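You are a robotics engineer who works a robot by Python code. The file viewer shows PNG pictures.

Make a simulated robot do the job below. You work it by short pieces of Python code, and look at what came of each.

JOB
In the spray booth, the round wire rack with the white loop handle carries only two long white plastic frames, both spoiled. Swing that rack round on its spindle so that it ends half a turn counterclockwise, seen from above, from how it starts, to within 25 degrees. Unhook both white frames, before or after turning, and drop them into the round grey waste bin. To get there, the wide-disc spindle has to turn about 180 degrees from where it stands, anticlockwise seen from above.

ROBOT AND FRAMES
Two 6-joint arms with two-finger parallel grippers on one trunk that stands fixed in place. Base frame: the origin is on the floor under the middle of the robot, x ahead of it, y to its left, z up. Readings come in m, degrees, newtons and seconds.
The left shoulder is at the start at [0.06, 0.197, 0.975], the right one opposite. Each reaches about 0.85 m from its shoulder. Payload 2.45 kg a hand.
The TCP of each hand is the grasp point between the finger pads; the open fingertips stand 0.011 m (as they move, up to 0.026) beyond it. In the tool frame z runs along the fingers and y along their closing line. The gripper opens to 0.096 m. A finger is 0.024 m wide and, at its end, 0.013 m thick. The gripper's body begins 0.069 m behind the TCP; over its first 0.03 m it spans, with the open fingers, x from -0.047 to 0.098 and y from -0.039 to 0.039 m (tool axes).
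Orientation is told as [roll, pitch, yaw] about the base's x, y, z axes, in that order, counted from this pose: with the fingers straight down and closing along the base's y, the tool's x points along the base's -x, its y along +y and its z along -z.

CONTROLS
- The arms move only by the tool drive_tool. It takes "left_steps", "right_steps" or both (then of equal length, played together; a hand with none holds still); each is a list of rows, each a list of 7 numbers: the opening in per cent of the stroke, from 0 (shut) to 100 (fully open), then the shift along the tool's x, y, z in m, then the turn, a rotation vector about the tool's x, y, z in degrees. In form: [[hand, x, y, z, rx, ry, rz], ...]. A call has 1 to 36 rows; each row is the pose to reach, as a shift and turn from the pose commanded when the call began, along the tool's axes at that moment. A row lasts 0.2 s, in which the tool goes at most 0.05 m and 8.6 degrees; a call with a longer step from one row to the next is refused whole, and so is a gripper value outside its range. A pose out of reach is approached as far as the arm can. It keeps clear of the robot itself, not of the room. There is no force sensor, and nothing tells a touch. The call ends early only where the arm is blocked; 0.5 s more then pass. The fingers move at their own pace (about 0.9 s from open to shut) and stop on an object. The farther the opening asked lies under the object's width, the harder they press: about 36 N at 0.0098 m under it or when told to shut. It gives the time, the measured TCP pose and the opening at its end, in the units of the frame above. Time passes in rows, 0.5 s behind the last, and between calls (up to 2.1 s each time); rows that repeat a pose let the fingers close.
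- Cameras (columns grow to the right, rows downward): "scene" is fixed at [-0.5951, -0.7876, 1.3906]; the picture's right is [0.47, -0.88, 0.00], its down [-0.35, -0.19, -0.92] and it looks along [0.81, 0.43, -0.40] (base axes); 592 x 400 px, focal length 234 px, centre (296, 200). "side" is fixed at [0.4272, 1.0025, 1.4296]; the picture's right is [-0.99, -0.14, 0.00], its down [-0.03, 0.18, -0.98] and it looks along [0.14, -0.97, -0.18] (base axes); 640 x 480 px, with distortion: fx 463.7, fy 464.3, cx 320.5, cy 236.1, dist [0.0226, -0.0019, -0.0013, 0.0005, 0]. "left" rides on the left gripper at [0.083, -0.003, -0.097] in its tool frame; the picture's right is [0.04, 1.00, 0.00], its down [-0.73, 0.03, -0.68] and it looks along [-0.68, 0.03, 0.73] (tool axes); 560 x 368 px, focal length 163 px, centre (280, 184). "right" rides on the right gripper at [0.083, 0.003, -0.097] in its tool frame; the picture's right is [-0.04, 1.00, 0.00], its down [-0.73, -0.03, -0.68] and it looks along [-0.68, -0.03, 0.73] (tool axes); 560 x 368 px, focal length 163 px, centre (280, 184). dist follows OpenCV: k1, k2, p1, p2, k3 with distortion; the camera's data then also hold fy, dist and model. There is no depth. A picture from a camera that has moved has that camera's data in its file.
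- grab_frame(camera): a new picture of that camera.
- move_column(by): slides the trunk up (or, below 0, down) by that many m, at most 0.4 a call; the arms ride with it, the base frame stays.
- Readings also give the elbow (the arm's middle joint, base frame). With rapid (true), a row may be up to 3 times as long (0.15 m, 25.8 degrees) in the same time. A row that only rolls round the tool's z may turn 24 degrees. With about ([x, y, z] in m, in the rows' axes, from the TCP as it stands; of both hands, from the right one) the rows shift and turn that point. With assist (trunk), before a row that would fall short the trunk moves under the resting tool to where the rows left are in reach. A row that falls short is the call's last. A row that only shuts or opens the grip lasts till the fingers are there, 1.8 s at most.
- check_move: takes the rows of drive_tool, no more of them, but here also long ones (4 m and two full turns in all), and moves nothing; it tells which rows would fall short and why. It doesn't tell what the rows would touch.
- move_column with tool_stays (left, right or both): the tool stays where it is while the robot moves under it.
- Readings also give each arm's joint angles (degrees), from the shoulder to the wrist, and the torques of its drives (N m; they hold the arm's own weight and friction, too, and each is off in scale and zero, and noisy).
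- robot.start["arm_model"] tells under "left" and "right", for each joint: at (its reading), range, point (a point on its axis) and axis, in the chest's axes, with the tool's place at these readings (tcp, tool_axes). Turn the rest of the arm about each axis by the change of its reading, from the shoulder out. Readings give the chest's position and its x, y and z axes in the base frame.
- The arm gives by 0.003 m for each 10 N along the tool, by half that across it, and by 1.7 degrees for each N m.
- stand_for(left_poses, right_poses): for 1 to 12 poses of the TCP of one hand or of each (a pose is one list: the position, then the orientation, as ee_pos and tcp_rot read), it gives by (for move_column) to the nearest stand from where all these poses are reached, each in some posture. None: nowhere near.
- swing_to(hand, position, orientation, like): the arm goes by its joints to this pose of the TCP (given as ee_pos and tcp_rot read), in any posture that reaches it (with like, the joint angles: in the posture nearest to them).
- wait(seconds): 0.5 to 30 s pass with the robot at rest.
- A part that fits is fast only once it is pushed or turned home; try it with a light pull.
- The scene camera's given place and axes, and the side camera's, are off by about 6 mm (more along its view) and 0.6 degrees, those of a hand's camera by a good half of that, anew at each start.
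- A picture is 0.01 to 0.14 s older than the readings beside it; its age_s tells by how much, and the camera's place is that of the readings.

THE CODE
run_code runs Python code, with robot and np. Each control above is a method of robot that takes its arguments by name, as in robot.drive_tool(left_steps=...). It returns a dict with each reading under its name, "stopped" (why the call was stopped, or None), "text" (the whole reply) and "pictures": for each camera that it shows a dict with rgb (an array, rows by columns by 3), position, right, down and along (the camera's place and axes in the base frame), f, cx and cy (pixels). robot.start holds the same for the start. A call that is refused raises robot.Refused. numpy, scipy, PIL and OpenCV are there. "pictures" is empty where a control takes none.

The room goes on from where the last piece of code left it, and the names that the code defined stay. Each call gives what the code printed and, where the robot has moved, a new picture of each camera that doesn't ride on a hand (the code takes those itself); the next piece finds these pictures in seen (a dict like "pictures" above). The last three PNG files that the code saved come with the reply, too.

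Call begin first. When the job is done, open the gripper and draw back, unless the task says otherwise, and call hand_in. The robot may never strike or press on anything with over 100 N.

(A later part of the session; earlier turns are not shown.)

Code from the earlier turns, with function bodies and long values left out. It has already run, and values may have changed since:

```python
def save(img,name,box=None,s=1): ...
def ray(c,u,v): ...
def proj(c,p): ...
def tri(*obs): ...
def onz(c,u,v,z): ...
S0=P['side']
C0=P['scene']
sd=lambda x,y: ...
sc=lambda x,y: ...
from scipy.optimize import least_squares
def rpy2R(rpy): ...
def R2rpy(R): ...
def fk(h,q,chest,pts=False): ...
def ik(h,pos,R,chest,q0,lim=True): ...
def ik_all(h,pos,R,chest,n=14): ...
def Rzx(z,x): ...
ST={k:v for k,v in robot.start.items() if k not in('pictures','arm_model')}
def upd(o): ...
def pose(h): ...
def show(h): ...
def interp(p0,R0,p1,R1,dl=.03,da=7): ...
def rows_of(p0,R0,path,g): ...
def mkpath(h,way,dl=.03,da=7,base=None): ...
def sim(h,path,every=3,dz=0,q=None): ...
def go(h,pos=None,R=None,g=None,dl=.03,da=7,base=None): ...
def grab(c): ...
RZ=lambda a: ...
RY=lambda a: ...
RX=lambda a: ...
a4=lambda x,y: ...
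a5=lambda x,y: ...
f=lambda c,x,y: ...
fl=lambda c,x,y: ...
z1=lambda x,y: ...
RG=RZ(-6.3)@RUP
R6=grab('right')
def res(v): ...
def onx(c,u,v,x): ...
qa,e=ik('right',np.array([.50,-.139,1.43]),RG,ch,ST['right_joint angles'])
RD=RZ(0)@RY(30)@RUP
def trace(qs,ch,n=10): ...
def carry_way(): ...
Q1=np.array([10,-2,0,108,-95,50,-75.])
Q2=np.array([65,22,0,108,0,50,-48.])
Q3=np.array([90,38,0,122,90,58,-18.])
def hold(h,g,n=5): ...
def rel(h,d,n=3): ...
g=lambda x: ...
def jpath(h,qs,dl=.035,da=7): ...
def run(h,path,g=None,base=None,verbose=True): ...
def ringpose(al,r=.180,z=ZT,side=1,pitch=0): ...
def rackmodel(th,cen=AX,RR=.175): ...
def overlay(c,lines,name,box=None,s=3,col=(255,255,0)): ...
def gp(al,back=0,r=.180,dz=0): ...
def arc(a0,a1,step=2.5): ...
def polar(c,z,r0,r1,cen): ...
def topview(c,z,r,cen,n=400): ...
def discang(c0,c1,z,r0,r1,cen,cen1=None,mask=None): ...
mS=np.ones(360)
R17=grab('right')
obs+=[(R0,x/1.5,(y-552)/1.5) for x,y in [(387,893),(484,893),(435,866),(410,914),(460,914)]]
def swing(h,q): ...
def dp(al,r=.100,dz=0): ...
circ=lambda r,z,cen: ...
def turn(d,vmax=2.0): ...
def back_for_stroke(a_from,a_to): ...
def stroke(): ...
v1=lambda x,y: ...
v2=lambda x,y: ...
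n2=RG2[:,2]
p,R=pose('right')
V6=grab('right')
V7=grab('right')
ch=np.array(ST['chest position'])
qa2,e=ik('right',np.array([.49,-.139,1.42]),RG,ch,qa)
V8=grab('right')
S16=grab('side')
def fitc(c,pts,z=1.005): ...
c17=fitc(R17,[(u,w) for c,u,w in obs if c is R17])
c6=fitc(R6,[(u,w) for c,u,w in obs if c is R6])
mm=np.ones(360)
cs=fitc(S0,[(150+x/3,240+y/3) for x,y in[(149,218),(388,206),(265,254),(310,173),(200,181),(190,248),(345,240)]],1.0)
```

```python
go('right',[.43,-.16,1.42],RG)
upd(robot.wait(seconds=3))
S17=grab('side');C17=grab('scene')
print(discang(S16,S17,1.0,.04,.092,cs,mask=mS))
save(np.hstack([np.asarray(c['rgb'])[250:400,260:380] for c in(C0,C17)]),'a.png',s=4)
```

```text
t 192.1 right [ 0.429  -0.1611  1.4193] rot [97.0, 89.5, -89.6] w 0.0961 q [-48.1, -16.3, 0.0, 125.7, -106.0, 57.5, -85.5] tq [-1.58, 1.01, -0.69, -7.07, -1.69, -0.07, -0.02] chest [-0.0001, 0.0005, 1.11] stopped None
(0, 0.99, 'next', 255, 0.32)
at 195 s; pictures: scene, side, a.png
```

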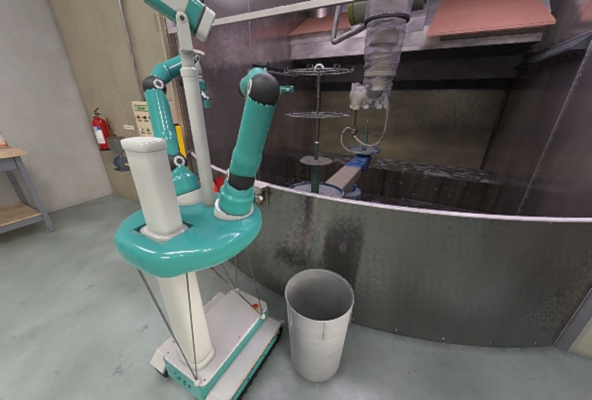

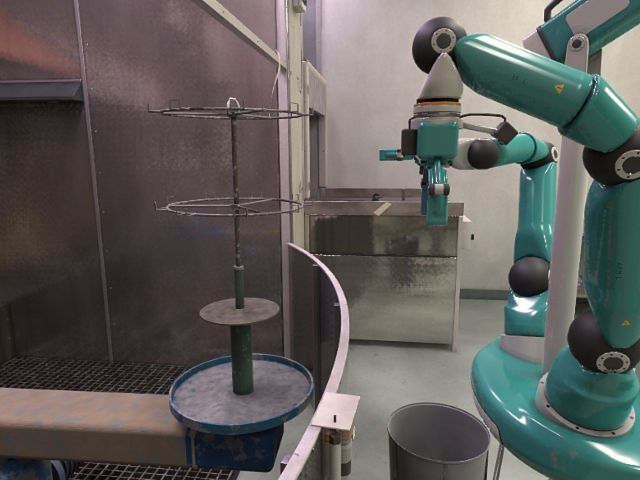

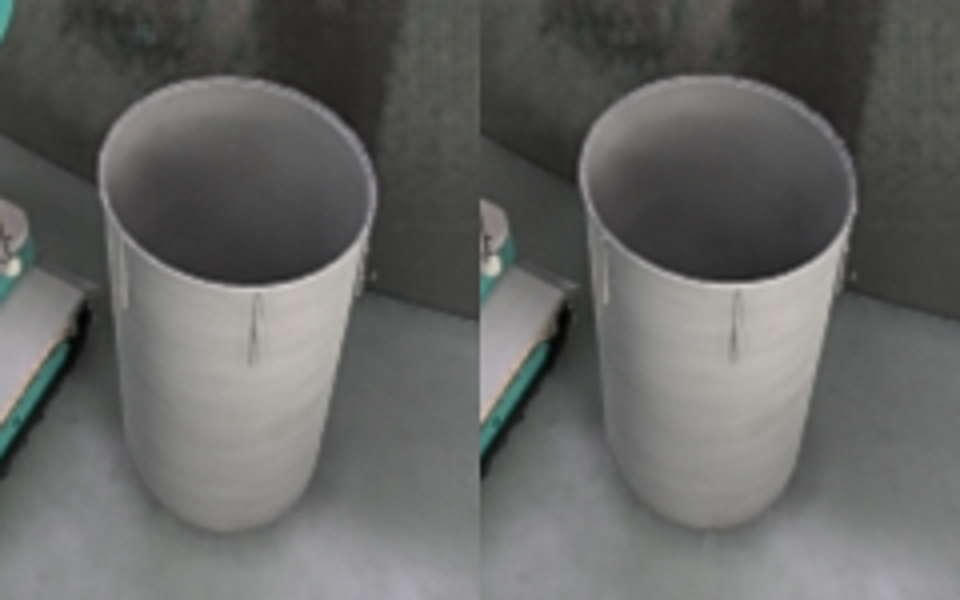

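Request:
hand_in()

```text
Handed in.
```

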